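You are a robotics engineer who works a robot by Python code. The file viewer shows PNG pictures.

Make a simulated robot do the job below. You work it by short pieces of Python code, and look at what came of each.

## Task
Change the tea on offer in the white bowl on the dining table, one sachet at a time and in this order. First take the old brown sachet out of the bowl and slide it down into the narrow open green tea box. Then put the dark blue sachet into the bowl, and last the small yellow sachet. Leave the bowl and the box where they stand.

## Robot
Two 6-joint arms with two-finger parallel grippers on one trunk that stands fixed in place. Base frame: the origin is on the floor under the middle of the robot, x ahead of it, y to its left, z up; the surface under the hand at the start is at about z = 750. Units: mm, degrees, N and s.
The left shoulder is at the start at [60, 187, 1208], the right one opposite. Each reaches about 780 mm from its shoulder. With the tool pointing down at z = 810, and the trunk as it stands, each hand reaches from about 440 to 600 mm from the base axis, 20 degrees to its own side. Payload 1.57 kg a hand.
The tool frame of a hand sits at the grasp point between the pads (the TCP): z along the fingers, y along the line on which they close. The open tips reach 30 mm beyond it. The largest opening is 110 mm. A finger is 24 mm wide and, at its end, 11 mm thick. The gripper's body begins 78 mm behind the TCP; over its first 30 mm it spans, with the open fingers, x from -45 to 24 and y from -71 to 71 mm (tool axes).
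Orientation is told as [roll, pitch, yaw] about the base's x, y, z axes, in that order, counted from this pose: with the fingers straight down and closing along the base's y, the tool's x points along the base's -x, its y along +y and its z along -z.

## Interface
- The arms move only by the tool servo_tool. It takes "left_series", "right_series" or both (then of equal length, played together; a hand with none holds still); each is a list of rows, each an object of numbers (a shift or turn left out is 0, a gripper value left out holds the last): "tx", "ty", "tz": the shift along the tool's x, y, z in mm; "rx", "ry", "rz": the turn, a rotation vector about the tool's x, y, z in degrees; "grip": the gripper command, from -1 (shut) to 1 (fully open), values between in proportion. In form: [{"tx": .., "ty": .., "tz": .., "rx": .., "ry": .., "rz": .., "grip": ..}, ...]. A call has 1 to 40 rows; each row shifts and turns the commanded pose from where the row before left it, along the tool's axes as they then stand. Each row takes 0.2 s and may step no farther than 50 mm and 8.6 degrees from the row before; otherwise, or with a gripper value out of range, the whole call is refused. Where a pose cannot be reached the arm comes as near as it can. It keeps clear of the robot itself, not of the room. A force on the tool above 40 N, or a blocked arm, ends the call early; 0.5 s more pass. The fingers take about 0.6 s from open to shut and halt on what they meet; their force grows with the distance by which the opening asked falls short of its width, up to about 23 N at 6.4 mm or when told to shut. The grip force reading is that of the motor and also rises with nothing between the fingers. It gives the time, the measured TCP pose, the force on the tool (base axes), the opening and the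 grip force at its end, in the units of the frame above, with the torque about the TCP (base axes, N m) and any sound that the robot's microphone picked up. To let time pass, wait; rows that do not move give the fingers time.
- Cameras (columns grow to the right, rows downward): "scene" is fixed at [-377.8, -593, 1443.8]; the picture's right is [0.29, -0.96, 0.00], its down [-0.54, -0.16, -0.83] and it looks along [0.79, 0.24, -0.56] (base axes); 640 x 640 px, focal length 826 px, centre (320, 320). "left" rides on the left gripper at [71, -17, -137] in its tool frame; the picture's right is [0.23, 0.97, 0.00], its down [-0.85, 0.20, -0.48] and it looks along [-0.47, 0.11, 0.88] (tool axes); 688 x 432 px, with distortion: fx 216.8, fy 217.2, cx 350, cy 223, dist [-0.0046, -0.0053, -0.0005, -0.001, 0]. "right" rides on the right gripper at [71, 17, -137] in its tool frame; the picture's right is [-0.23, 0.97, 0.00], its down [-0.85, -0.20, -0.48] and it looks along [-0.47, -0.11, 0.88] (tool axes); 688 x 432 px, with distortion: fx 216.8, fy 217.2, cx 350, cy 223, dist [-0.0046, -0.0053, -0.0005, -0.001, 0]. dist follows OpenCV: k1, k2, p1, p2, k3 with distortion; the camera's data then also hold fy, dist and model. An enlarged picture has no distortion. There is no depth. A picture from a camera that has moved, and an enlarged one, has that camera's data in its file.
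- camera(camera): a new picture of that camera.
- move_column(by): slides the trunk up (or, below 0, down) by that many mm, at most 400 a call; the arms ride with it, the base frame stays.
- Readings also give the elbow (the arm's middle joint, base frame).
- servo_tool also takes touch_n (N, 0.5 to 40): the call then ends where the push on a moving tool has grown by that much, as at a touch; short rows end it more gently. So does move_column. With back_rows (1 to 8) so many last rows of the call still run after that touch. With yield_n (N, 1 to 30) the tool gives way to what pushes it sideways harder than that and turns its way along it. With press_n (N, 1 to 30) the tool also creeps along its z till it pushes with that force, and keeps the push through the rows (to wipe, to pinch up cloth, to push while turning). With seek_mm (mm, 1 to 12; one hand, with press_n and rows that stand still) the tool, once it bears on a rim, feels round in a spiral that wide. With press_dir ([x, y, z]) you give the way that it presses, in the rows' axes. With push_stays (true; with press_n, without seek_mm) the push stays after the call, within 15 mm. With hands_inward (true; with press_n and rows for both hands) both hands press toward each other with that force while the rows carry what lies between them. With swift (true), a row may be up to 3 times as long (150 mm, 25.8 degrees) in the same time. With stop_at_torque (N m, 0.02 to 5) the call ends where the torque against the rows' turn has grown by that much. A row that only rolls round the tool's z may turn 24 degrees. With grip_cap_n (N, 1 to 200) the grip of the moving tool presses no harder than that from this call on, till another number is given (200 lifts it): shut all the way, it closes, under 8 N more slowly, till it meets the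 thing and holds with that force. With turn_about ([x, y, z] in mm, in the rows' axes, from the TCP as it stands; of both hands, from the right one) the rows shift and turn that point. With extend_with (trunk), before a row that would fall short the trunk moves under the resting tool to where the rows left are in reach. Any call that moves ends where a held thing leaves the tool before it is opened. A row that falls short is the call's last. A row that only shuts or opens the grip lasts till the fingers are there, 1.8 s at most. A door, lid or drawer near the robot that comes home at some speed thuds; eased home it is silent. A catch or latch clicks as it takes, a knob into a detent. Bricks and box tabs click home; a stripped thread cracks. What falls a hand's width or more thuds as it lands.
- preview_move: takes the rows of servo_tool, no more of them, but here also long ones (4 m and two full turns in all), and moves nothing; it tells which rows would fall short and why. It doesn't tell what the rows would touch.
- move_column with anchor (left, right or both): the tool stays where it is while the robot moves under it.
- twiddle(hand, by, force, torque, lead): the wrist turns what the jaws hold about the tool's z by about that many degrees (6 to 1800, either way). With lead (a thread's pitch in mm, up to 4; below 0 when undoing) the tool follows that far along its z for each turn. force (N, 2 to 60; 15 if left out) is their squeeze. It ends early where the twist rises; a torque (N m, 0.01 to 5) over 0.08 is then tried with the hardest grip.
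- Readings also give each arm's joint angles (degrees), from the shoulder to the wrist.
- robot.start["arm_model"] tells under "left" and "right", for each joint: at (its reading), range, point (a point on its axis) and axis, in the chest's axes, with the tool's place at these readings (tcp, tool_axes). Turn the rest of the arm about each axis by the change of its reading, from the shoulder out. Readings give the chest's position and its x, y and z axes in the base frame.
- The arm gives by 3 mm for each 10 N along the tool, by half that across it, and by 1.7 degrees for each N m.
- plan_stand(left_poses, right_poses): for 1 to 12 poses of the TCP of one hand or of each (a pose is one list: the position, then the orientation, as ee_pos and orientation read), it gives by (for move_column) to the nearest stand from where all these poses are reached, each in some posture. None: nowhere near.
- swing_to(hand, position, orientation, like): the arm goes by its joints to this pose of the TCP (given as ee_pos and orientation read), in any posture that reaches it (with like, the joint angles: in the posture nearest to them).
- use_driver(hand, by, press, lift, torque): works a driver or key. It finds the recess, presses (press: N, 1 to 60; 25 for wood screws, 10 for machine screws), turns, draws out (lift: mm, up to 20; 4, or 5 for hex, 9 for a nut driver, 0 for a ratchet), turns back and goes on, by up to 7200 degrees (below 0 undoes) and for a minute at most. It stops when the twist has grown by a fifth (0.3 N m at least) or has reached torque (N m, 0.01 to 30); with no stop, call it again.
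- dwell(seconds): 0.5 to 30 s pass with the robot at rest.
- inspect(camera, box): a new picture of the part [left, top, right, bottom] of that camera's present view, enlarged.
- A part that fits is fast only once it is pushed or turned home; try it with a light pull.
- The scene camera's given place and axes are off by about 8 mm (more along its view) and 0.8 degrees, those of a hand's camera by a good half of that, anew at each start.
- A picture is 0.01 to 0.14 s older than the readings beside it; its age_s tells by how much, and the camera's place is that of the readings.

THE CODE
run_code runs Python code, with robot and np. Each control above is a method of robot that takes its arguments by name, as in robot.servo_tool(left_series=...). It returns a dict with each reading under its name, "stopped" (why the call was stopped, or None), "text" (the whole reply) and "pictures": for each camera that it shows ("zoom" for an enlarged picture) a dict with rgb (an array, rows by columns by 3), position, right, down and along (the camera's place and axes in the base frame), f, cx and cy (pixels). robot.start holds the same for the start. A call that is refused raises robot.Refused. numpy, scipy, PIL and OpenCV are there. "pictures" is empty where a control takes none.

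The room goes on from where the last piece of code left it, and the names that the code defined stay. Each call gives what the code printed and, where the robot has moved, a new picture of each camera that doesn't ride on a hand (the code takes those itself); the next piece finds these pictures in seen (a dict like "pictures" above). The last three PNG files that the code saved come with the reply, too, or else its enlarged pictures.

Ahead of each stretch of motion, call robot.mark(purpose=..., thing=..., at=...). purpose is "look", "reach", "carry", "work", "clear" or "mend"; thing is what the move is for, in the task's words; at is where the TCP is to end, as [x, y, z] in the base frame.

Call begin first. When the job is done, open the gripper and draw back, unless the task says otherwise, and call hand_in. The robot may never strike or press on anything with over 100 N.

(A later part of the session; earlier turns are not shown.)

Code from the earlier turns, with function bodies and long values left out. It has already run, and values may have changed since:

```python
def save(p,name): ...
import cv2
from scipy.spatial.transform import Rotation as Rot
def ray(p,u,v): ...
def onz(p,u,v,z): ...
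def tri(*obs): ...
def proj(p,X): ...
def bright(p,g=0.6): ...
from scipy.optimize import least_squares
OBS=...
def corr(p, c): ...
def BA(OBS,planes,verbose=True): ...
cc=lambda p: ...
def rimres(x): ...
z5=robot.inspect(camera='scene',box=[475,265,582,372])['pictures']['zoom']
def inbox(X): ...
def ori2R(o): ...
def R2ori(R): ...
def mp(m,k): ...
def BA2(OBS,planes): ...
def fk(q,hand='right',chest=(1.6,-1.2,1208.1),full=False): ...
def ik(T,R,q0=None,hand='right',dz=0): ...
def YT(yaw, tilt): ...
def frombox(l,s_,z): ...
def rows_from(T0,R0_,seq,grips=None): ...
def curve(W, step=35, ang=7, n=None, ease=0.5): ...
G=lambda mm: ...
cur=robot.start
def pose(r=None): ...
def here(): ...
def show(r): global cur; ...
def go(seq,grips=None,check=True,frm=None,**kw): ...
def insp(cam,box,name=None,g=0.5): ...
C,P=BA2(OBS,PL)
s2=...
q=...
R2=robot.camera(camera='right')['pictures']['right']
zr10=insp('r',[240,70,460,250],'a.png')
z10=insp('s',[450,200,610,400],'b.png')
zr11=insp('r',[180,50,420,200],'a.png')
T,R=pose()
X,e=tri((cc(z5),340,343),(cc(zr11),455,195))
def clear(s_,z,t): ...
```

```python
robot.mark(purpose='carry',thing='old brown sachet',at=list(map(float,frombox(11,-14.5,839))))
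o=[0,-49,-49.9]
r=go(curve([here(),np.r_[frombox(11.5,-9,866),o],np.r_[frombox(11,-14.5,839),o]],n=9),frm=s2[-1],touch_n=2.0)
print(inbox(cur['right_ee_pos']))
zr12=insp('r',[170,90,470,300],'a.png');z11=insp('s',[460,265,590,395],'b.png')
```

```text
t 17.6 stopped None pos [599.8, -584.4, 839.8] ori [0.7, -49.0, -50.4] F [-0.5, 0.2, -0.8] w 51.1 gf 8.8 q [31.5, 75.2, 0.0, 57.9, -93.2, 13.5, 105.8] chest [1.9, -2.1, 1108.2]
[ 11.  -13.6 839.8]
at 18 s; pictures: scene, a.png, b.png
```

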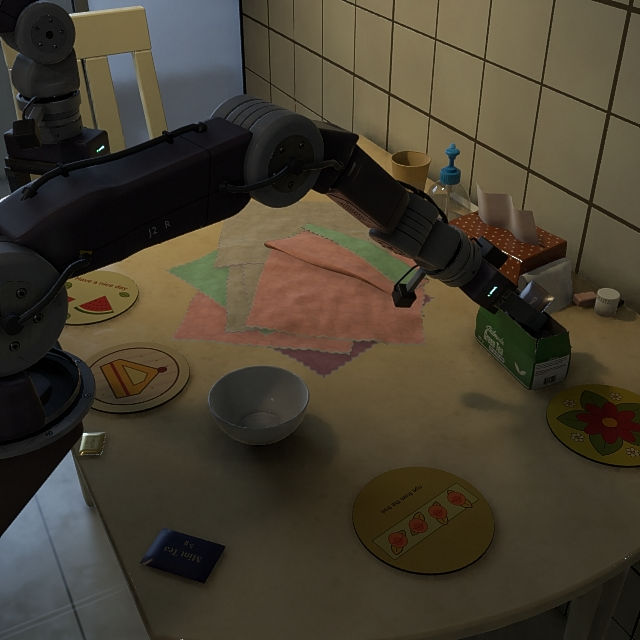

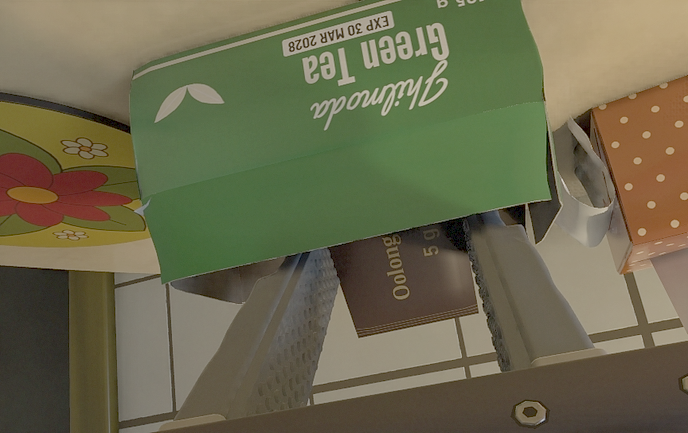

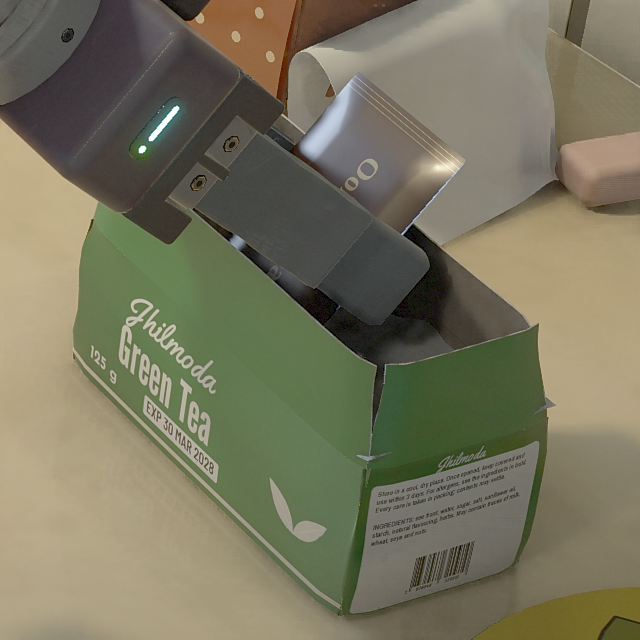

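```python
robot.mark(purpose='clear',thing='old brown sachet',at=list(map(float,frombox(11,-50,885))))
r=show(robot.servo_tool(right_series=[{'grip':G(61)},{}]))
zr12=insp('r',[170,90,470,300],'a.png');z11=insp('s',[460,265,590,395],'b.png')
```

```text
t 18.3 stopped None pos [599.7, -583.9, 839.3] ori [0.6, -48.7, -50.3] F [0.4, 0.3, -0.1] w 61.0 gf 0.0 q [31.5, 75.2, 0.0, 57.9, -92.9, 13.6, 105.6] chest [1.9, -2.0, 1108.2]
at 18 s; pictures: scene, a.png, b.png
```

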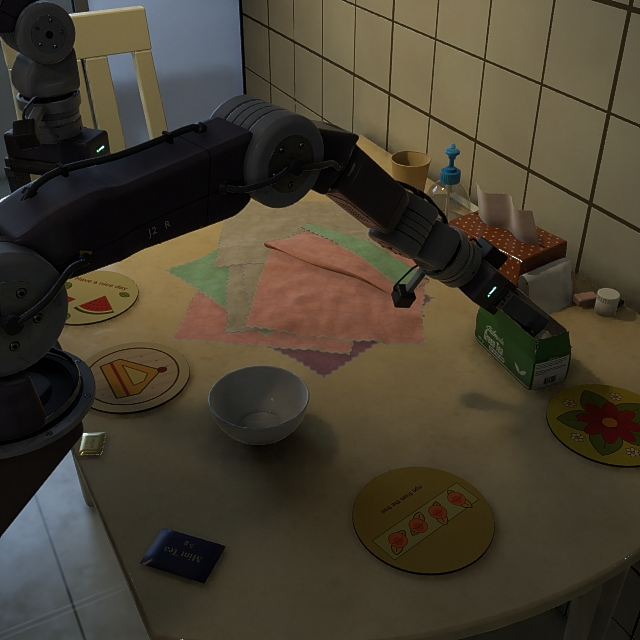

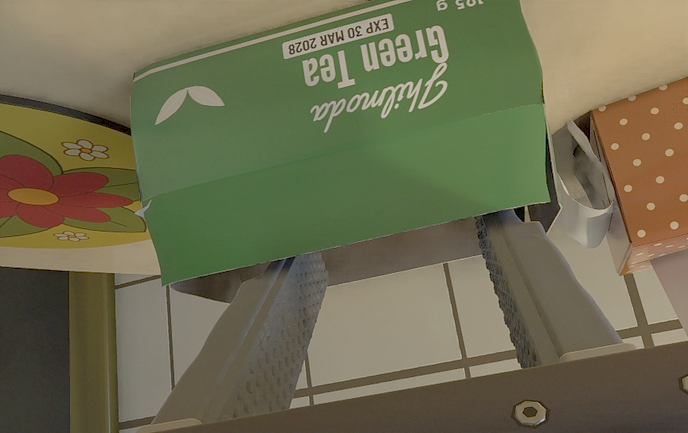

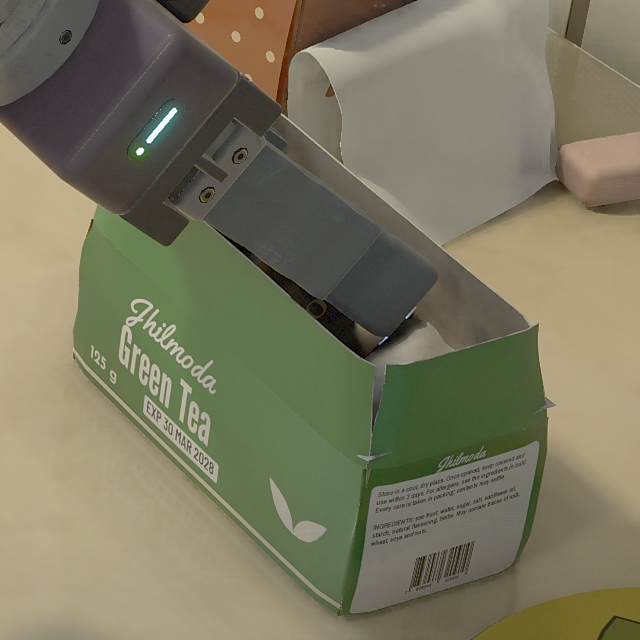

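```python
z12=insp('s',[130,500,237,607],'a.png')
for zz in (752,755):
    blue=np.array([onz(cc(z12),u,v,zz) for u,v in [(201,166),(574,275),(445,499),(57,379)]]);Q=blue
    print(blue.mean(0),np.array([np.linalg.norm(Q[i]-Q[i-1]) for i in range(4)]),np.array([np.degrees(np.arctan2(*(Q[i]-Q[i-1])[1::-1])) for i in range(4)]))
for dz in (0,20,40,60,80):
    print(dz)
    for T,y in (([139,-292,780],-93.5),([139,-292,800],-93.5),([145,-295,825],-93.5),([349,-304,805],-35),([349,-304,860],-35),([266,-112,780],21)):
        print('   ',T,*ik(np.array(T,float),YT(y,0),dz=dz))
```

```text
[ 137.8 -292.6  752. ] [52.2 75.8 52.2 76. ] [ -3.4 -93.2 176.8  86.8]
[ 135.5 -293.9  755. ] [52.  75.5 52.  75.7] [ -3.4 -93.2 176.8  86.8]
0
    [139, -292, 780] [ 53.2  80.5   0.  145.1  -0.  -45.6  40.3] 0.0
    [139, -292, 800] [ 53.2  75.6   0.  147.   -0.  -41.2  40.3] 5.9
    [145, -295, 825] [ 51.9  67.7   0.  147.   -0.  -30.8  41.6] 15.7
    [349, -304, 805] [ 22.1  65.1   0.  113.8   0.    1.1  12.9] 0.0
    [349, -304, 860] [ 22.1  54.    0.  119.7   0.    6.3  12.9] 0.0
    [266, -112, 780] [-20.   71.2   0.  130.6  -0.  -21.8  -1. ] 0.0
20
    [139, -292, 780] [ 53.2  84.5   0.  141.2  -0.  -45.7  40.3] 0.0
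    [139, -292, 800] [ 53.2  80.5   0.  145.1  -0.  -45.6  40.3] 0.0
    [145, -295, 825] [ 51.9  73.5   0.  147.   -0.  -39.1  41.6] 5.8
    [349, -304, 805] [ 22.1  69.    0.  111.1  -0.3  -0.2  13.2] 0.0
    [349, -304, 860] [ 22.1  58.    0.  117.8   0.    4.1  12.9] 0.0
    [266, -112, 780] [-20.   75.5   0.  127.2  -0.  -22.7  -1. ] 0.0
40
    [139, -292, 780] [ 53.2  88.3   0.  137.   -0.  -45.4  40.3] 0.0
    [139, -292, 800] [ 53.2  84.5   0.  141.2  -0.  -45.7  40.3] 0.0
    [145, -295, 825] [ 51.9  78.5   0.  145.2  -0.  -43.7  41.6] 0.0
    [349, -304, 805] [ 22.1  73.    0.  108.1  -0.   -1.1  13. ] 0.0
    [349, -304, 860] [ 22.1  62.1   0.  115.7   0.    2.3  12.9] 0.0
    [266, -112, 780] [-20.   79.6   0.  123.6  -0.  -23.2  -1. ] 0.0
60
    [139, -292, 780] [ 53.2  92.    0.  132.7  -0.  -44.8  40.3] 0.0
    [139, -292, 800] [ 53.2  88.3   0.  137.   -0.  -45.4  40.3] 0.0
    [145, -295, 825] [ 51.9  82.6   0.  141.4  -0.  -44.   41.6] 0.0
    [349, -304, 805] [ 22.1  77.    0.  104.8  -0.   -1.8  13. ] 0.0
    [349, -304, 860] [ 22.1  66.1   0.  113.2   0.1   0.8  12.9] 0.0
    [266, -112, 780] [-20.   83.6   0.  119.7  -0.  -23.3  -1. ] 0.0
80
    [139, -292, 780] [ 53.2  95.6   0.  128.3  -0.  -43.8  40.3] 0.0
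    [139, -292, 800] [ 53.2  92.    0.  132.7  -0.  -44.8  40.3] 0.0
    [145, -295, 825] [ 51.9  86.5   0.  137.3  -0.  -43.9  41.6] 0.0
    [349, -304, 805] [ 22.1  80.9   0.  101.2  -0.   -2.1  13. ] 0.0
    [349, -304, 860] [ 22.1  70.    0.  110.4  -0.1  -0.4  13. ] 0.0
    [266, -112, 780] [-20.   87.6   0.  115.6  -0.  -23.1  -1. ] 0.0
at 18 s; pictures: a.png
```

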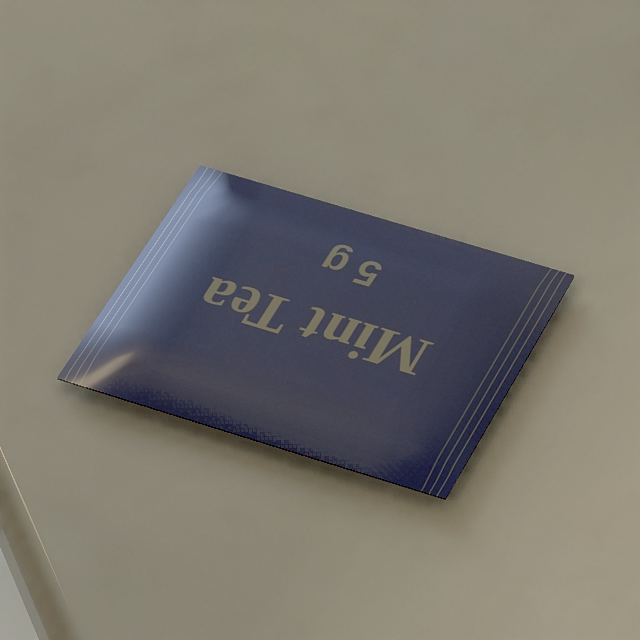

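```python
robot.mark(purpose='clear',thing='old brown sachet',at=[600,-584,989])
show(robot.move_column(by=150))
z13=insp('s',[475,275,582,382],'a.png');zr13=insp('r',[200,0,420,130],'b.png')
for yaw in (-93.3,):
    s3=curve([here(),[520,-530,965,0,-27,-43],[400,-470,925,0,-6,-48],[260,-400,868,0,0,-68],[165,-320,832,0,0,-88],[140,-295,815,0,0,yaw]],step=42)
    q=cur['right_joint angles']
    for T,R in s3:
        q,e=ik(T,R,q,dz=50);print(T,q,e)
    print(robot.preview_move(right_series=rows_from(*pose(),s3+[(np.array([138,-292.6,780]),YT(yaw,0))]))['text'])
```

```text
t 20.8 stopped None pos [599.8, -586.0, 989.1] ori [0.6, -48.7, -50.3] F [1.4, 0.2, -0.7] w 61.0 gf 0.1 q [31.5, 75.2, 0.0, 57.8, -92.5, 13.6, 105.2] chest [3.3, -2.9, 1258.0]
[ 591.3 -578.8  986.7] [ 32.4  74.3   0.   58.8 -78.8  11.3  90.1] 0.0
[ 576.7 -567.4  982.5] [ 33.3  71.5   0.   63.1 -59.6   9.7  69.2] 0.0
[ 553.5 -551.1  975.4] [ 34.3  68.2   0.   68.1 -31.4  10.6  39.1] 0.0
[ 526.  -533.7  966.9] [ 35.1  65.6   0.   72.8 -15.6  14.1  22.2] 0.0
[ 496.1 -516.7  957.4] [35.9 63.7  0.  76.6 -8.8 18.4 15.2] 0.0
[ 464.2 -500.8  947.1] [36.9 62.5  0.  79.9 -5.1 22.6 12. ] 0.0
[ 429.7 -484.4  935.5] [38.2 61.6  0.  84.4 -3.1 24.9 10.7] 0.0
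[ 395.4 -467.7  923.3] [39.5 60.4  0.  91.4 -2.3 22.7 10.9] 0.0
[ 361.3 -451.7  910. ] [41.  59.6  0.  99.  -2.1 18.  12.8] 0.0
[ 327.3 -436.1  895.8] [ 42.8  59.6   0.  106.   -1.9  12.7  15.6] 0.0
[ 293.7 -419.5  881.7] [ 44.8  60.4   0.  112.9  -1.3   6.2  18.6] 0.0
[ 261.  -400.7  868.4] [ 46.8  61.9   0.  120.   -0.   -1.8  21. ] 0.0
[ 229.9 -378.1  857.2] [ 48.4  64.1   0.  127.1  -0.  -11.2  25.4] 0.0
[ 200.5 -352.9  847.2] [ 49.8  67.6   0.  133.6  -0.  -21.2  30.4] 0.0
[ 172.4 -326.9  835.7] [ 51.3  73.    0.  138.7  -0.  -31.7  35.1] 0.0
[ 152.4 -307.7  824.2] [ 52.7  78.7   0.  141.1  -0.  -39.7  38. ] 0.0
[ 140. -295.  815.] [ 53.6  83.1   0.  141.8  -0.  -44.8  39.7] 0.0
every row is in reach
at 21 s; pictures: scene, a.png, b.png
```

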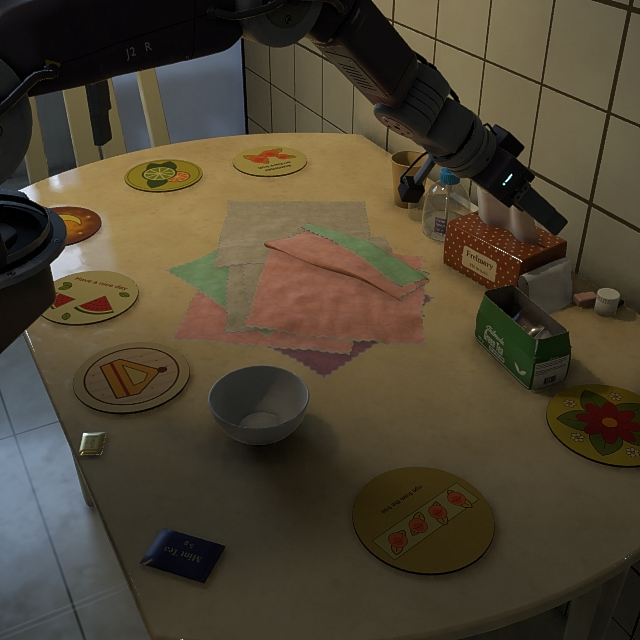

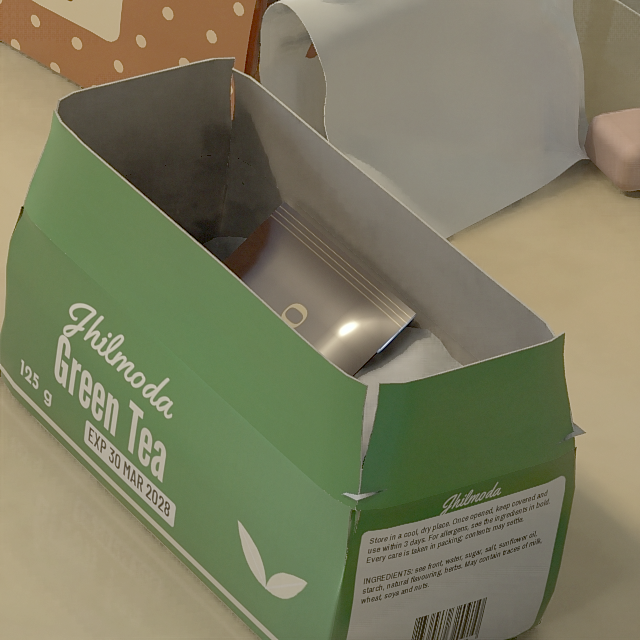

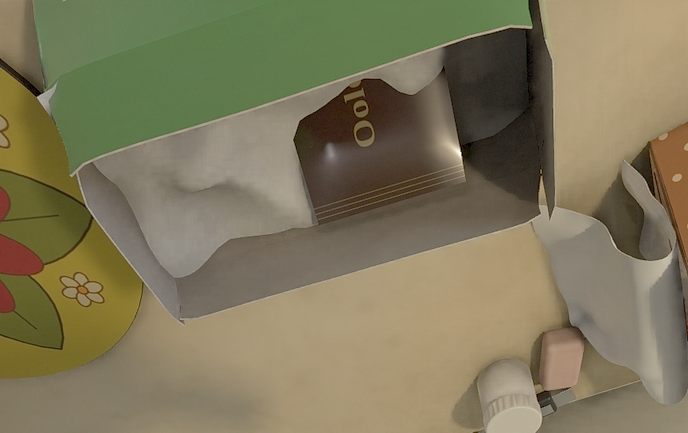

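```python
robot.mark(purpose='reach',thing='dark blue sachet',at=[138,-292.6,780])
r=go(s3,[None,None,None,G(68)]+[None]*(len(s3)-4))
R3=robot.camera(camera='right')['pictures']['right'];R3['cam']='r';save(bright(R3),'c.png')
zr14=insp('r',[270,115,430,245],'a.png');z14=insp('s',[100,450,260,610],'b.png')
```

```text
t 25.3 stopped None pos [135.9, -294.6, 812.3] ori [0.3, -0.3, -93.1] F [0.3, -0.9, -0.1] w 68.1 gf 0.0 q [54.6, 84.0, 0.0, 142.5, -0.1, -46.9, 38.6] chest [0.8, -1.3, 1257.3]
at 25 s; pictures: scene, c.png, a.png, b.png
```

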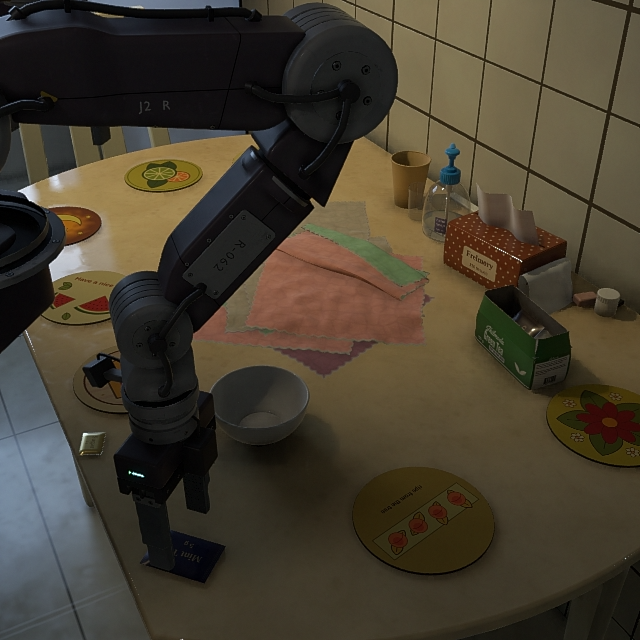

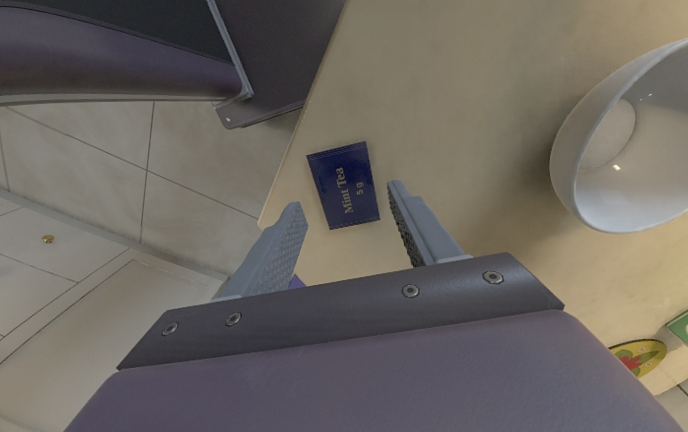

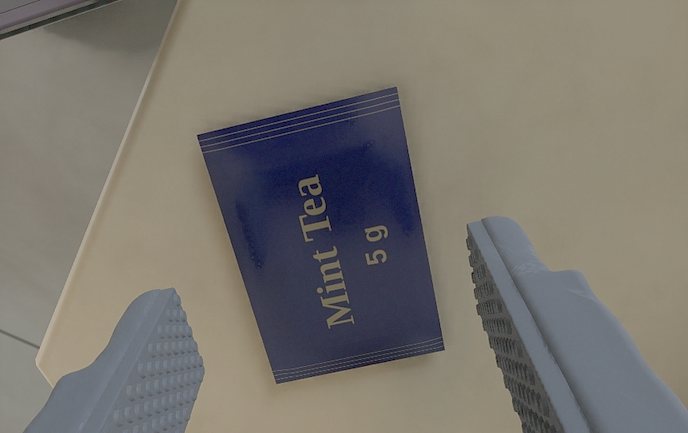

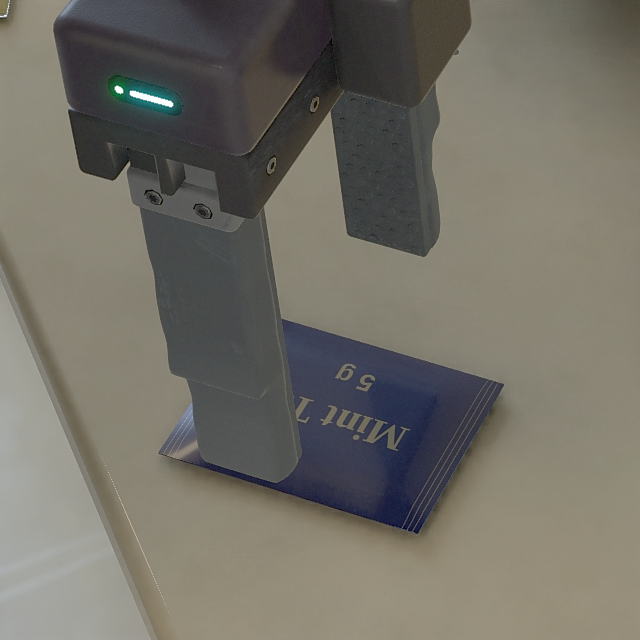

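```python
Q=[]
for a,b in zip([(201,166),(574,275),(445,499),(57,379)],[(397,86),(444.5,350),(276,383.5),(196.5,135)]):
    X,e=tri((cc(z12),)+a,(cc(zr14),)+b);Q.append(X);print(X,e)
Q=np.array(Q);print(Q.mean(0),np.array([np.linalg.norm(Q[i]-Q[i-1]) for i in range(4)]),np.array([np.degrees(np.arctan2(*(Q[i]-Q[i-1])[1::-1])) for i in range(4)]))
for zz in (751,753,755):
    Q=np.array([onz(cc(zr14),u,v,zz) for u,v in [(397,86),(444.5,350),(276,383.5),(196.5,135)]]);print(Q.mean(0),np.array([np.linalg.norm(Q[i]-Q[i-1]) for i in range(4)]))
T,R=pose()
for x in (9.4,-9.4): print(proj(cc(z14),T+R@[x,34.9,29.3]))
```

```text
[ 165.8 -257.3  752.9] [0.9 0.9]
[ 161.2 -333.   753.7] [0.8 0.8]
[ 109.3 -330.1  753.3] [0.9 0.9]
[ 113.7 -254.3  752.9] [0.9 0.9]
[ 137.5 -293.7  753.2] [52.2 75.8 51.9 75.9] [ -3.2 -93.5 176.8  86.7]
[ 137.8 -295.2  751. ] [52.8 77.  52.6 76.8]
[ 138.  -294.5  753. ] [52.2 76.2 52.1 76. ]
[ 138.3 -293.8  755. ] [51.7 75.4 51.5 75.2]
[356.1 242.2]
[418.9 259.6]
at 25 s; pictures: none, as the robot has not moved
```

```python
s4=curve([here(),[138,-294.2,796,0,0,-93.3],[138,-294.2,780.0,0,0,-93.3]],n=6,ease=0.3)
r=go(s4,touch_n=3)
a=insp('r',[270,115,430,245],'a.png');b=insp('s',[120,490,240,610],'b.png')
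```

```text
t 27.3 stopped None pos [142.1, -294.6, 781.5] ori [-0.4, -0.3, -93.6] F [0.2, -0.2, 0.3] w 68.1 gf 0.1 q [51.9, 89.3, 0.0, 135.2, 0.6, -44.6, 41.2] chest [0.9, -1.2, 1257.3]
at 27 s; pictures: scene, a.png, b.png
```

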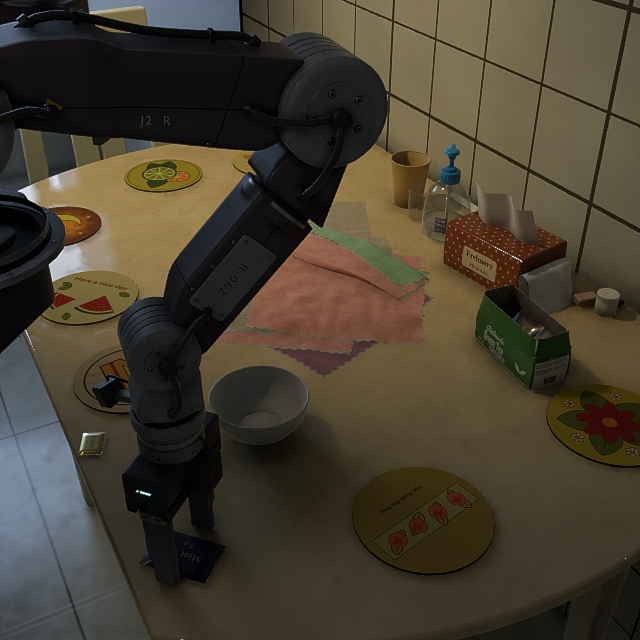

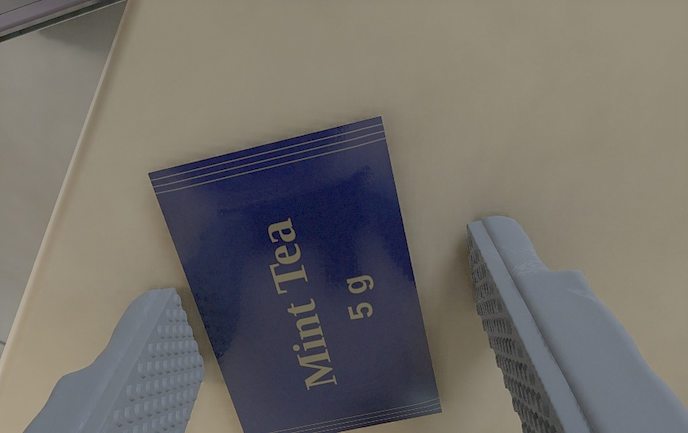

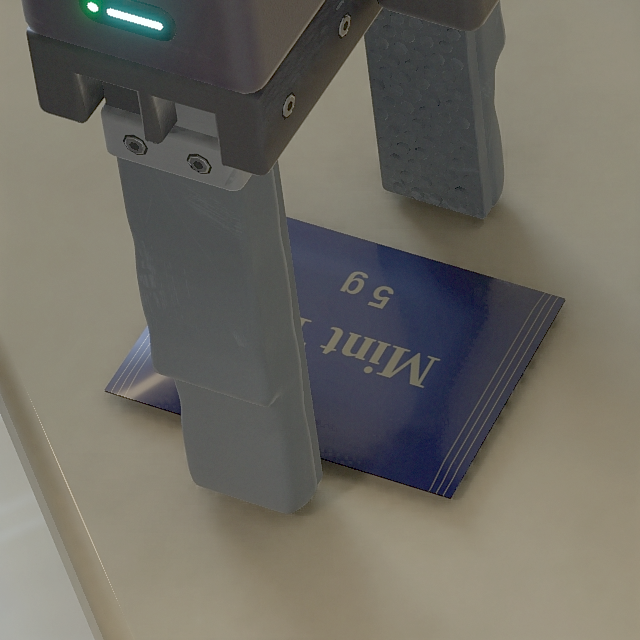

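```python
r=show(robot.servo_tool(right_series=[{'tz':1.0,'ty':-1.5,'grip':G(62)},{'tz':0.8,'ty':-1}],touch_n=3))
r=show(robot.servo_tool(right_series=[{'grip':-1}],grip_cap_n=9))
a=insp('r',[270,115,430,255],'a.png');b=insp('s',[120,490,240,610],'b.png')
```

```text
t 28.5 stopped stopped in row 2 (right hand): the force on the tool changed by as much as was asked; the commanded pose now lies on the row's line, as far along as the tool got pos [140.7, -293.0, 781.2] ori [-0.1, 0.1, -93.6] F [0.7, -0.1, 0.3] w 61.1 gf 0.0 q [52.6, 89.7, 0.0, 135.2, 0.0, -44.9, 40.9] chest [0.9, -1.3, 1257.3]
t 29.5 stopped None pos [140.0, -294.6, 779.8] ori [-0.2, 0.2, -93.5] F [0.9, -0.3, 0.5] w 51.0 gf 8.7 q [53.0, 89.5, 0.0, 134.9, 0.0, -44.3, 40.5] chest [0.9, -1.0, 1257.4]
at 30 s; pictures: scene, a.png, b.png
```

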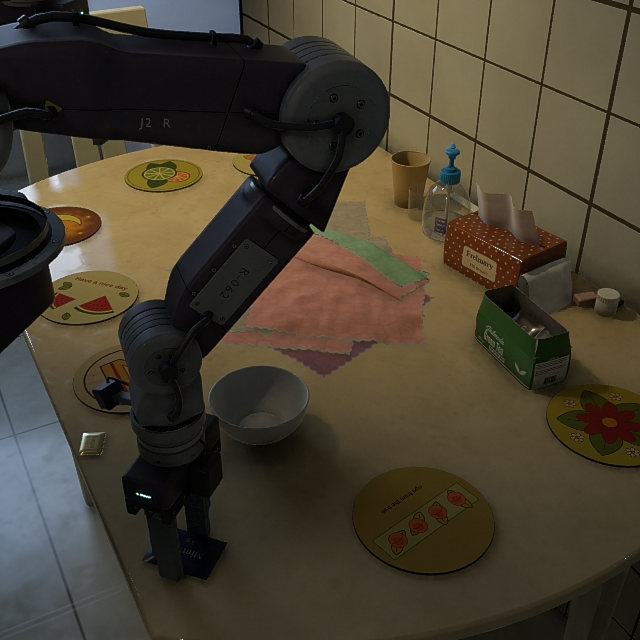

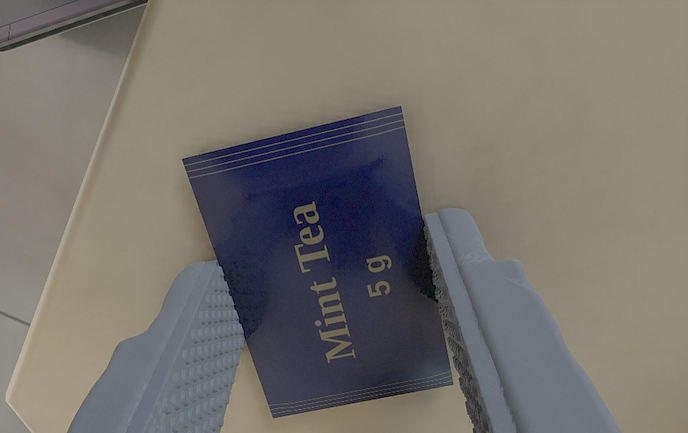

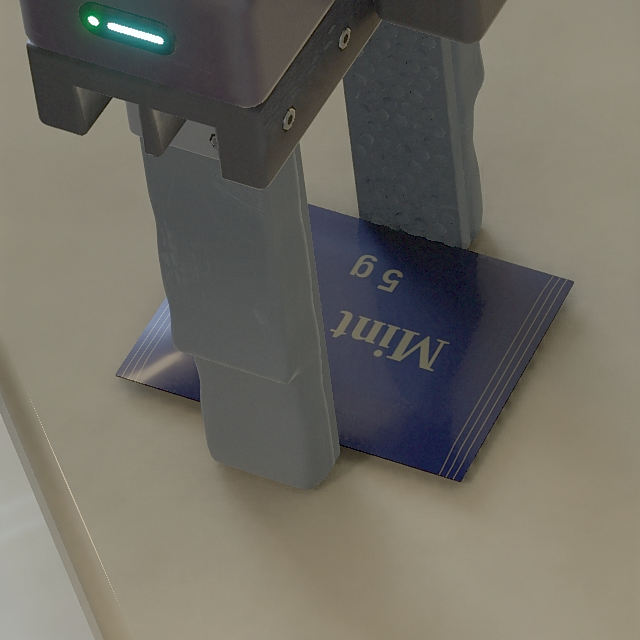

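```python
robot.mark(purpose='carry',thing='dark blue sachet',at=[349,-304,805])
s5=curve([here(),[143,-295,812,0,0,-92],[190,-299,852,0,0,-76],[270,-303,866,0,0,-52],[335,-304,860,0,0,-35],[349,-304,836,0,0,-32]],step=32)
r=go(s5)
zr15=insp('r',[255,100,440,260],'a.png');z15=insp('s',[195,330,325,460],'b.png')
```

```text
t 31.7 stopped stopped in row 7 (right hand): the held thing left the tool; the commanded pose is now the measured one pos [243.9, -298.6, 864.3] ori [-0.2, 0.1, -60.5] F [0.2, 0.0, -0.3] w 31.0 gf 0.0 q [31.1, 63.6, 0.0, 136.5, 0.5, -20.1, 28.8] chest [0.8, -1.9, 1257.7]
at 33 s; pictures: scene, a.png, b.png
```

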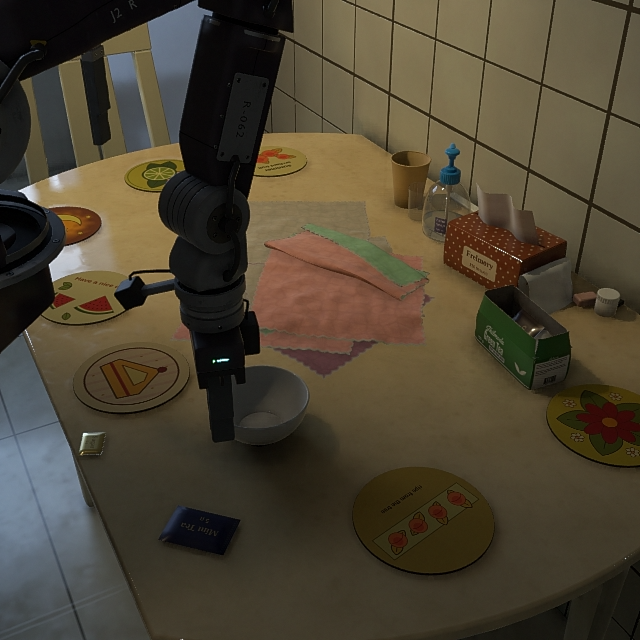

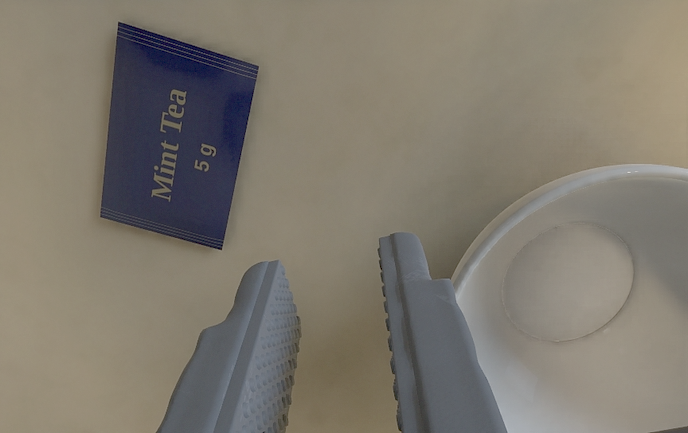

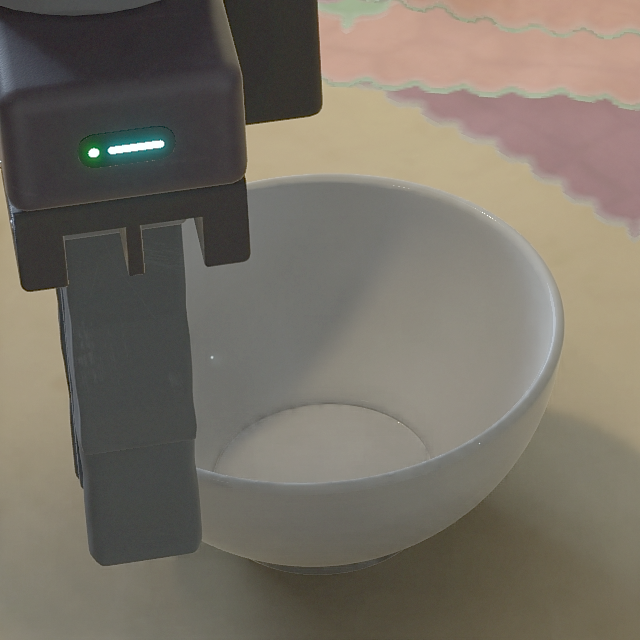

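```python
Tg=np.array([140.0,-294.6,779.8]);Rg=ori2R([-0.2,0.2,-93.5])
for ua,ub in zip([(453,385),(273,418),(182,159)],[(574,281),(461,482),(116,377)]):
    X,e=tri((cc(a),)+ua,(cc(b),)+ub);print(X,Rg.T@(X-Tg),e)
def pnp(p,uv,L,W,x0):
    M=np.array([[L/2,W/2,0],[-L/2,W/2,0],[-L/2,-W/2,0],[L/2,-W/2,0]])
    f=lambda x:(proj(p,x[:3]+M@ori2R(x[3:]).T)-np.array(uv)).ravel()
    s=least_squares(f,x0);return s.x,np.abs(s.fun).max()
print(pnp(cc(a),[(401,105),(453,385),(273,418),(182,159)],75.8,52,[140,-294,753,0,0,-93]))
print(pnp(cc(zr15),[(259,65),(222,250),(100,217),(118,21)],75.8,52,[170,-300,753,0,0,-85]))
z16=insp('s',[147,478,254,585],'a.png')
zr16=insp('r',[240,100,330,200],'b.png')
zr17=insp('r',[300,175,400,245],'c.png')
```

```text
[ 165.4 -333.2  754.4] [-37.1  27.8  25.2] [0.7 0.7]
[ 113.7 -330.5  753. ] [-37.5 -23.9  26.7] [0.9 0.9]
[ 117.9 -254.9  752.5] [ 38.2 -24.4  27.6] [1. 1.]
(array([ 142.3, -294.9,  753. ,    0.7,   -0.5,  -93.2]), np.float64(0.6565148384996746))
(array([ 174.2, -296.3,  753.1,   -0.2,   -0.8,  -89.8]), np.float64(0.14339051591088037))
at 33 s; pictures: a.png, b.png, c.png
```

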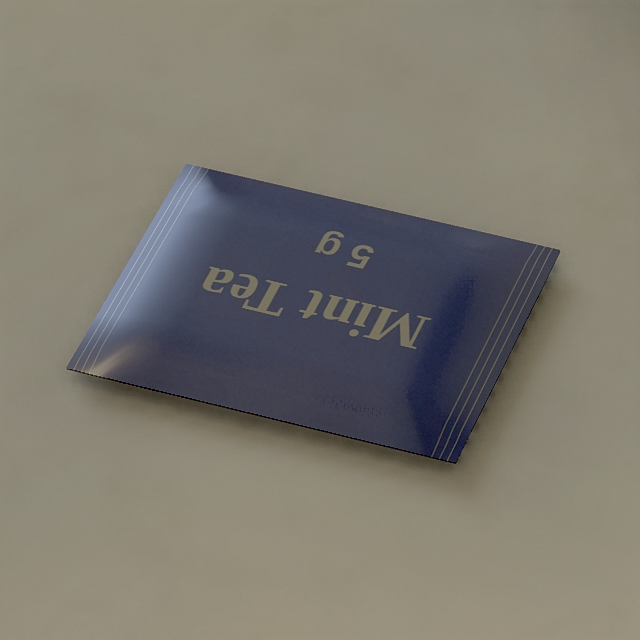

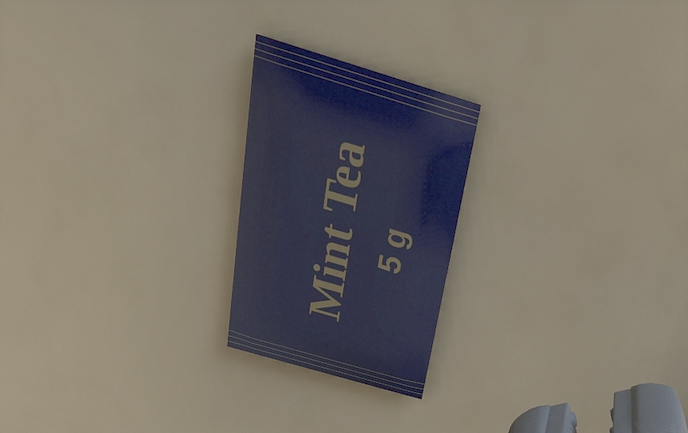

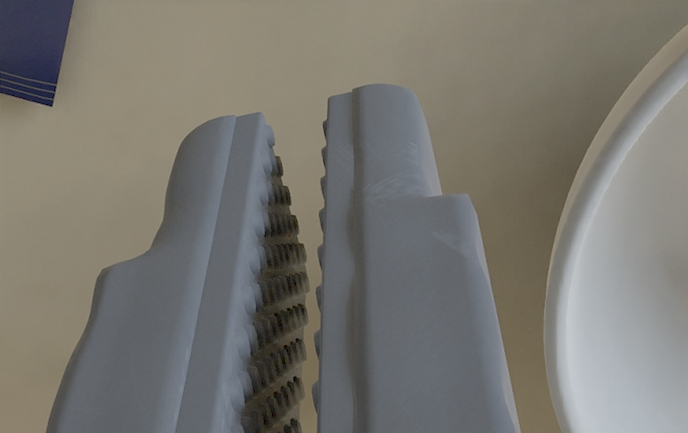

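```python
def pnp3(p,uv,idx,L,W,T,R):
    M=np.array([[L/2,W/2,0],[-L/2,W/2,0],[-L/2,-W/2,0],[L/2,-W/2,0]])[idx]
    f=lambda x:(proj(p,T+(x[:3]+M@Rot.from_rotvec(x[3:],degrees=True).as_matrix().T)@R.T)-np.array(uv)).ravel()
    s=least_squares(f,[0,0,26,0,0,0]);return s.x,np.abs(s.fun).max()
print('brown',pnp3(cc(zr10),[(391,199),(427,413),(218,239)],[0,1,3],75.8,52,np.array([614.3,-597.3,893.2]),ori2R([0.6,-48.9,-50.4])))
print('blue',pnp3(cc(a),[(401,105),(453,385),(273,418),(182,159)],[0,1,2,3],75.8,52,Tg,Rg))
print('brown at grasp',pnp3(cc(zr14),[(410,125),(461,421),(170,182)],[0,1,3],75.8,52,np.array([135.9,-294.6,812.3]),ori2R([0.3,-0.3,-93.1])))
Q=[]
for ua,ub in zip([(187,164),(560,250),(456,464),(66,369)],[(481,104),(422,399),(227,347),(256,34)]):
    X,e=tri((cc(z16),)+ua,(cc(zr16),)+ub);Q.append(X);print(X,e)
print(np.mean(Q,0))
r=robot.camera(camera='right');print(r['text'])
```

```text
brown (array([-1.7,  0.6, 26.3,  2.3,  0.1,  0.8]), np.float64(4.376943252282217e-12))
blue (array([-0.3,  2.4, 26.8, -0.9, -0.7, -0.3]), np.float64(0.6565131658349515))
brown at grasp (array([-1.9,  1.9, 23.6,  2.8,  0.5,  0.6]), np.float64(2.873434823413845e-11))
[ 199.8 -258.9  753.6] [0.3 0.3]
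[ 199.8 -334.8  754. ] [0.4 0.4]
[ 147.6 -335.2  754. ] [0.5 0.5]
[ 147.7 -259.   753.6] [0.5 0.5]
[ 173.7 -297.   753.8]
taken
at 33 s; pictures: none, as the robot has not moved
```

```python
nm=lambda p,u,v:np.round([1000*(u-p['cx'])/p['f'],1000*(v-p['cy'])/p['f']],1)
print('9.6 ',nm(zr14,410,125),nm(zr14,461,421),nm(zr14,170,182))
print('14.6',nm(zr10,391,199),nm(zr10,427,413),nm(zr10,218,239),'B',nm(R2,327,253), nm(zr11,545,297),nm(zr11,340,344))
print('17.6',nm(zr12,478,313),'B',nm(zr12,358,338))
print('blue',nm(a,401,105),nm(a,453,385),nm(a,182,159),nm(a,273,418))
print('tips +y: 9.6',nm(zr14,432,231),'14.6',nm(zr10,406,276),'blue',nm(a,425,214),' -y:',nm(zr14,203,281),nm(zr10,242,313),nm(a,217,261))
```

```text
9.6  [  92.3 -325.3] [162.9  84.8] [-240.3 -246.4]
14.6 [  92.  -325.8] [161.3  86. ] [-241.  -248.8] B [-106.1  138.4] [  93.4 -324.8] [-239.7 -248.5]
17.6 [162.2  87.1] B [-107.8  143.3]
blue [  86.  -341.7] [163.6  76.1] [-240.9 -261.2] [-105.1  125.4]
tips +y: 9.6 [ 122.8 -178.5] 14.6 [ 120.9 -177.6] blue [ 121.8 -179.1]  -y: [-194.5 -109.2] [-194.8 -106.4] [-188.6 -108.9]
at 33 s; pictures: none, as the robot has not moved
```

```python
robot.mark(purpose='mend',thing='dark blue sachet',at=[173,-296.7,779])
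s6=curve([here(),[195,-297.5,842,0,0,-80],[174,-296.7,808,0,0,-89.5],[173,-296.7,786,0,0,-89.9]],step=22,ease=0.3)
r=go(s6,[G(68)]+[None]*(len(s6)-1),grip_cap_n=9)
a=insp('r',[270,115,430,255],'a.png');b=insp('s',[140,465,260,585],'b.png')
```

```text
t 35.0 stopped None pos [173.5, -296.9, 786.2] ori [0.0, 0.3, -89.6] F [-0.4, -0.1, 0.7] w 67.6 gf 0.0 q [44.0, 85.4, 0.0, 133.2, -0.2, -38.5, 45.7] chest [0.6, -2.1, 1257.7]
at 35 s; pictures: scene, a.png, b.png
```

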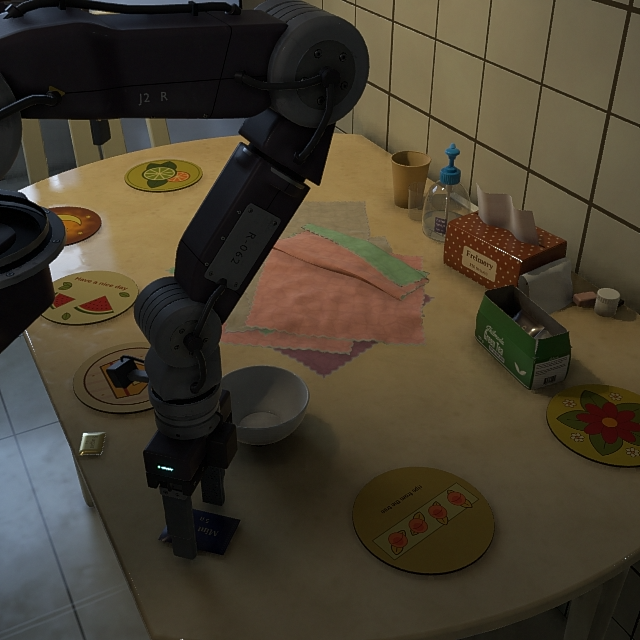

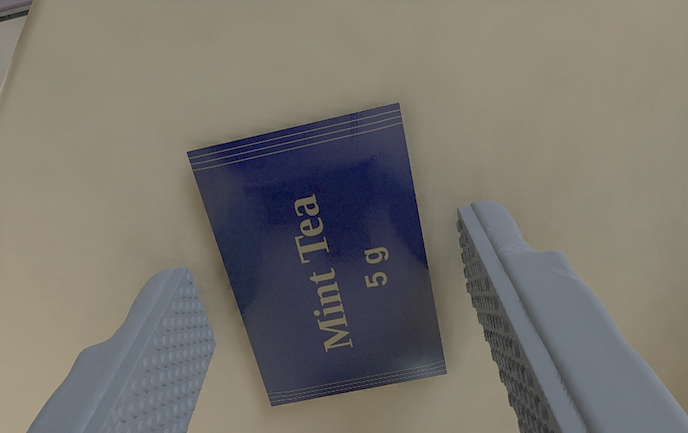

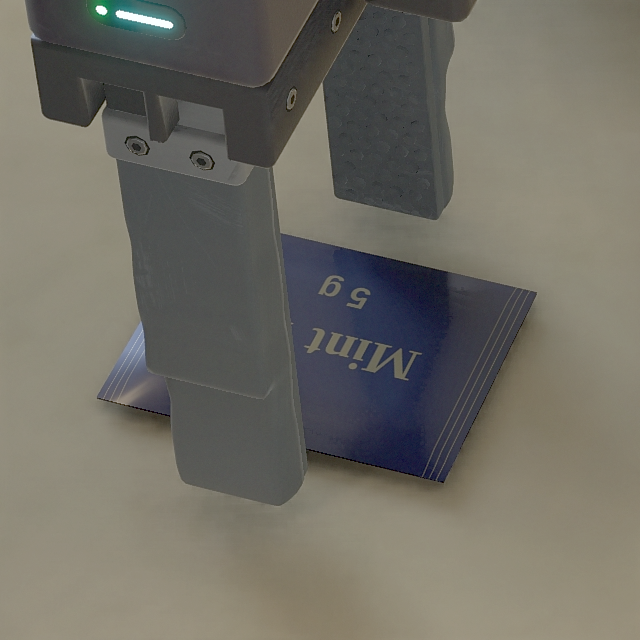

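```python
r=show(robot.servo_tool(right_series=[{'tz':3,'grip':G(62)},{},{},{}],press_n=5))
print(r['right_moment'])
a=insp('r',[270,115,430,255],'a.png');b=insp('s',[140,465,260,585],'b.png')
```

```text
t 36.0 stopped None pos [173.5, -296.6, 780.5] ori [0.0, -0.1, -89.9] F [2.7, -0.1, 7.0] w 62.0 gf 0.0 q [43.7, 86.7, 0.0, 131.9, 0.1, -38.7, 46.1] chest [0.3, -1.6, 1257.9]
[0.1, 0.15, 0.0]
at 36 s; pictures: scene, a.png, b.png
```

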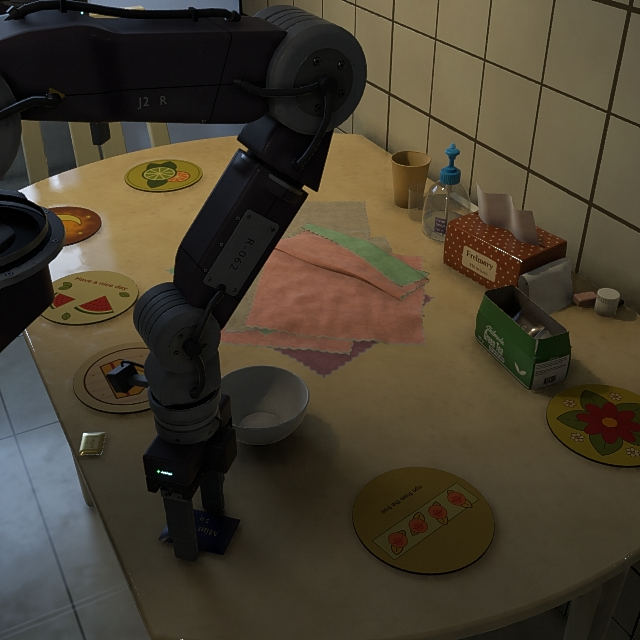

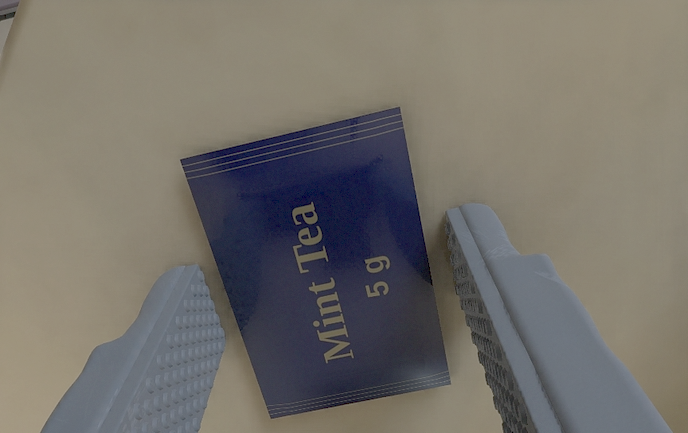

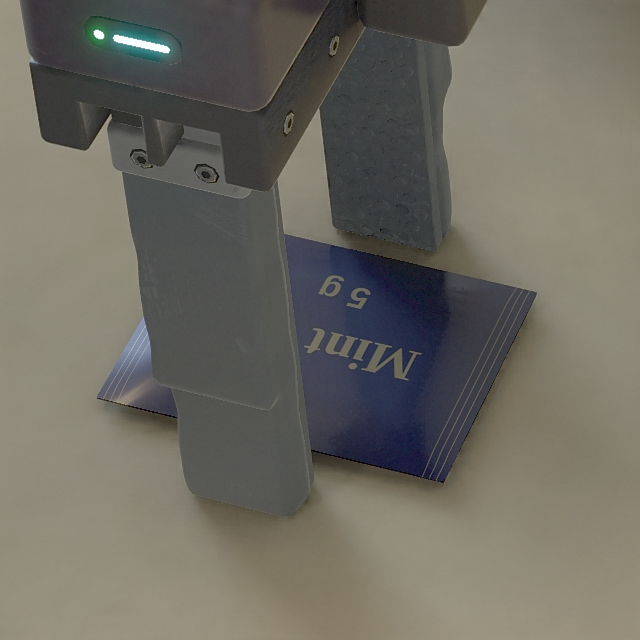

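```python
r=show(robot.servo_tool(right_series=[{'rx':0.4,'grip':-1},{},{},{},{}],grip_cap_n=9))
print(r['right_moment'])
a=insp('r',[270,115,430,255],'a.png');b=insp('s',[140,465,260,585],'b.png');c=insp('r',[305,165,395,225],'c.png')
```

```text
t 37.1 stopped None pos [173.9, -297.0, 780.5] ori [-0.1, -0.1, -89.9] F [2.3, -0.5, 6.6] w 51.2 gf 8.2 q [43.7, 86.6, 0.0, 131.9, 0.2, -38.6, 46.1] chest [0.8, -1.8, 1257.8]
[0.09, -0.29, -0.02]
at 37 s; pictures: scene, a.png, b.png, c.png
```

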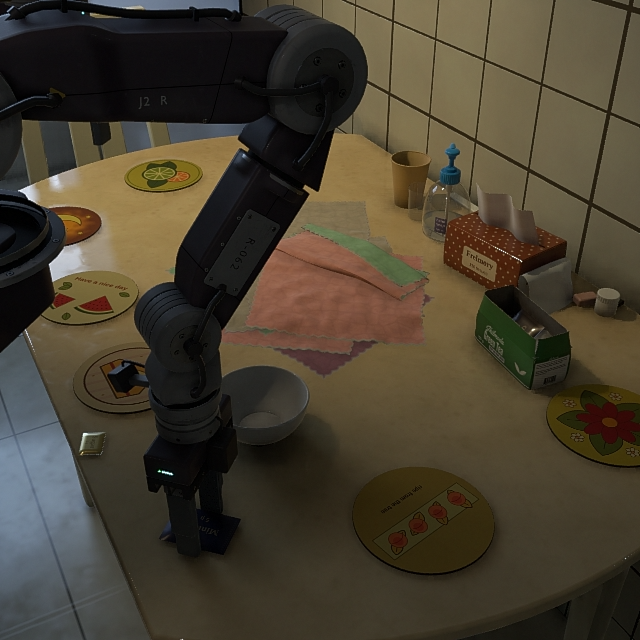

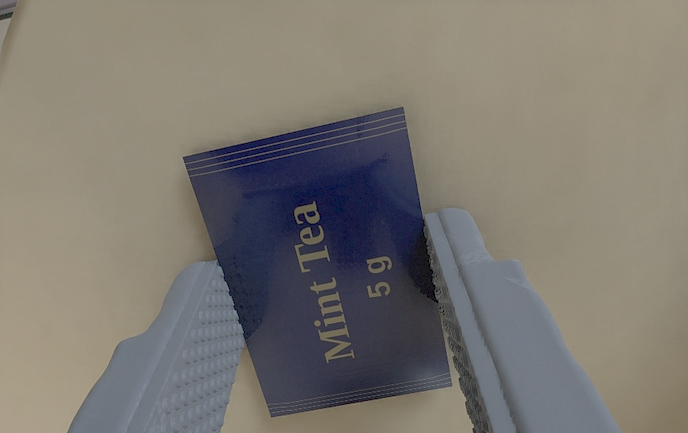

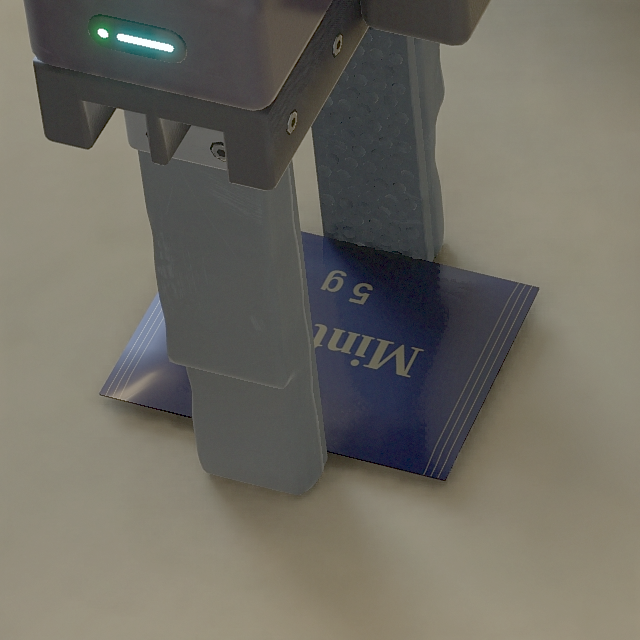

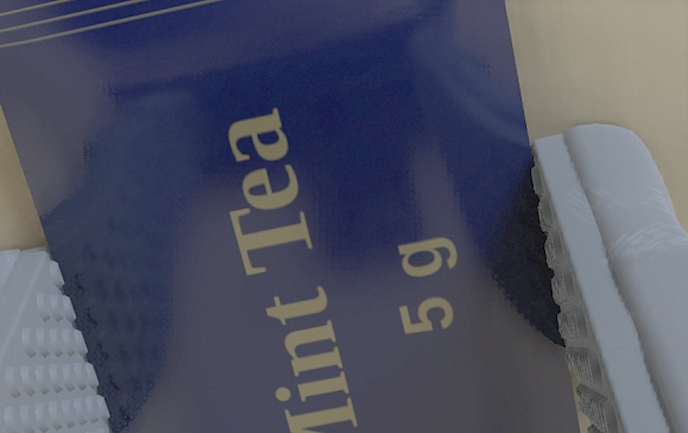

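```python
a0=a
r=show(robot.servo_tool(right_series=[{'tz':-2},{'tz':-3},{'tz':-4},{'tz':-4}],grip_cap_n=4))
a1=insp('r',[270,115,430,255],'a.png');b=insp('s',[140,465,260,585],'b.png')
def bluecorners(p):
    im=np.asarray(p['rgb']).astype(float);m=((im[...,2]>1.6*im[...,1])&(im[...,2]>1.6*im[...,0])).astype(np.uint8)
    m=cv2.morphologyEx(m,cv2.MORPH_CLOSE,np.ones((5,5),np.uint8))
    n,l,s_,_=cv2.connectedComponentsWithStats(m);y,x=np.nonzero(l==1+np.argmax(s_[1:,4]))
    return [(int(x[i]),int(y[i])) for i in (np.argmax(x-1.5*y),np.argmax(1.5*x+y),np.argmax(-x+1.5*y),np.argmax(-1.5*x-y))],len(x)
print(bluecorners(a0),bluecorners(a1))
```

```text
t 38.2 stopped None pos [173.4, -297.0, 790.7] ori [-0.2, -0.1, -90.0] F [0.7, 0.2, 0.3] w 51.2 gf 4.7 q [43.5, 84.4, 0.0, 134.1, 0.3, -38.5, 46.2] chest [0.4, -2.2, 1257.7]
([(398, 109), (397, 393), (308, 396), (185, 158)], 40828) ([(402, 109), (401, 392), (280, 395), (185, 157)], 44442)
at 38 s; pictures: scene, a.png, b.png
```

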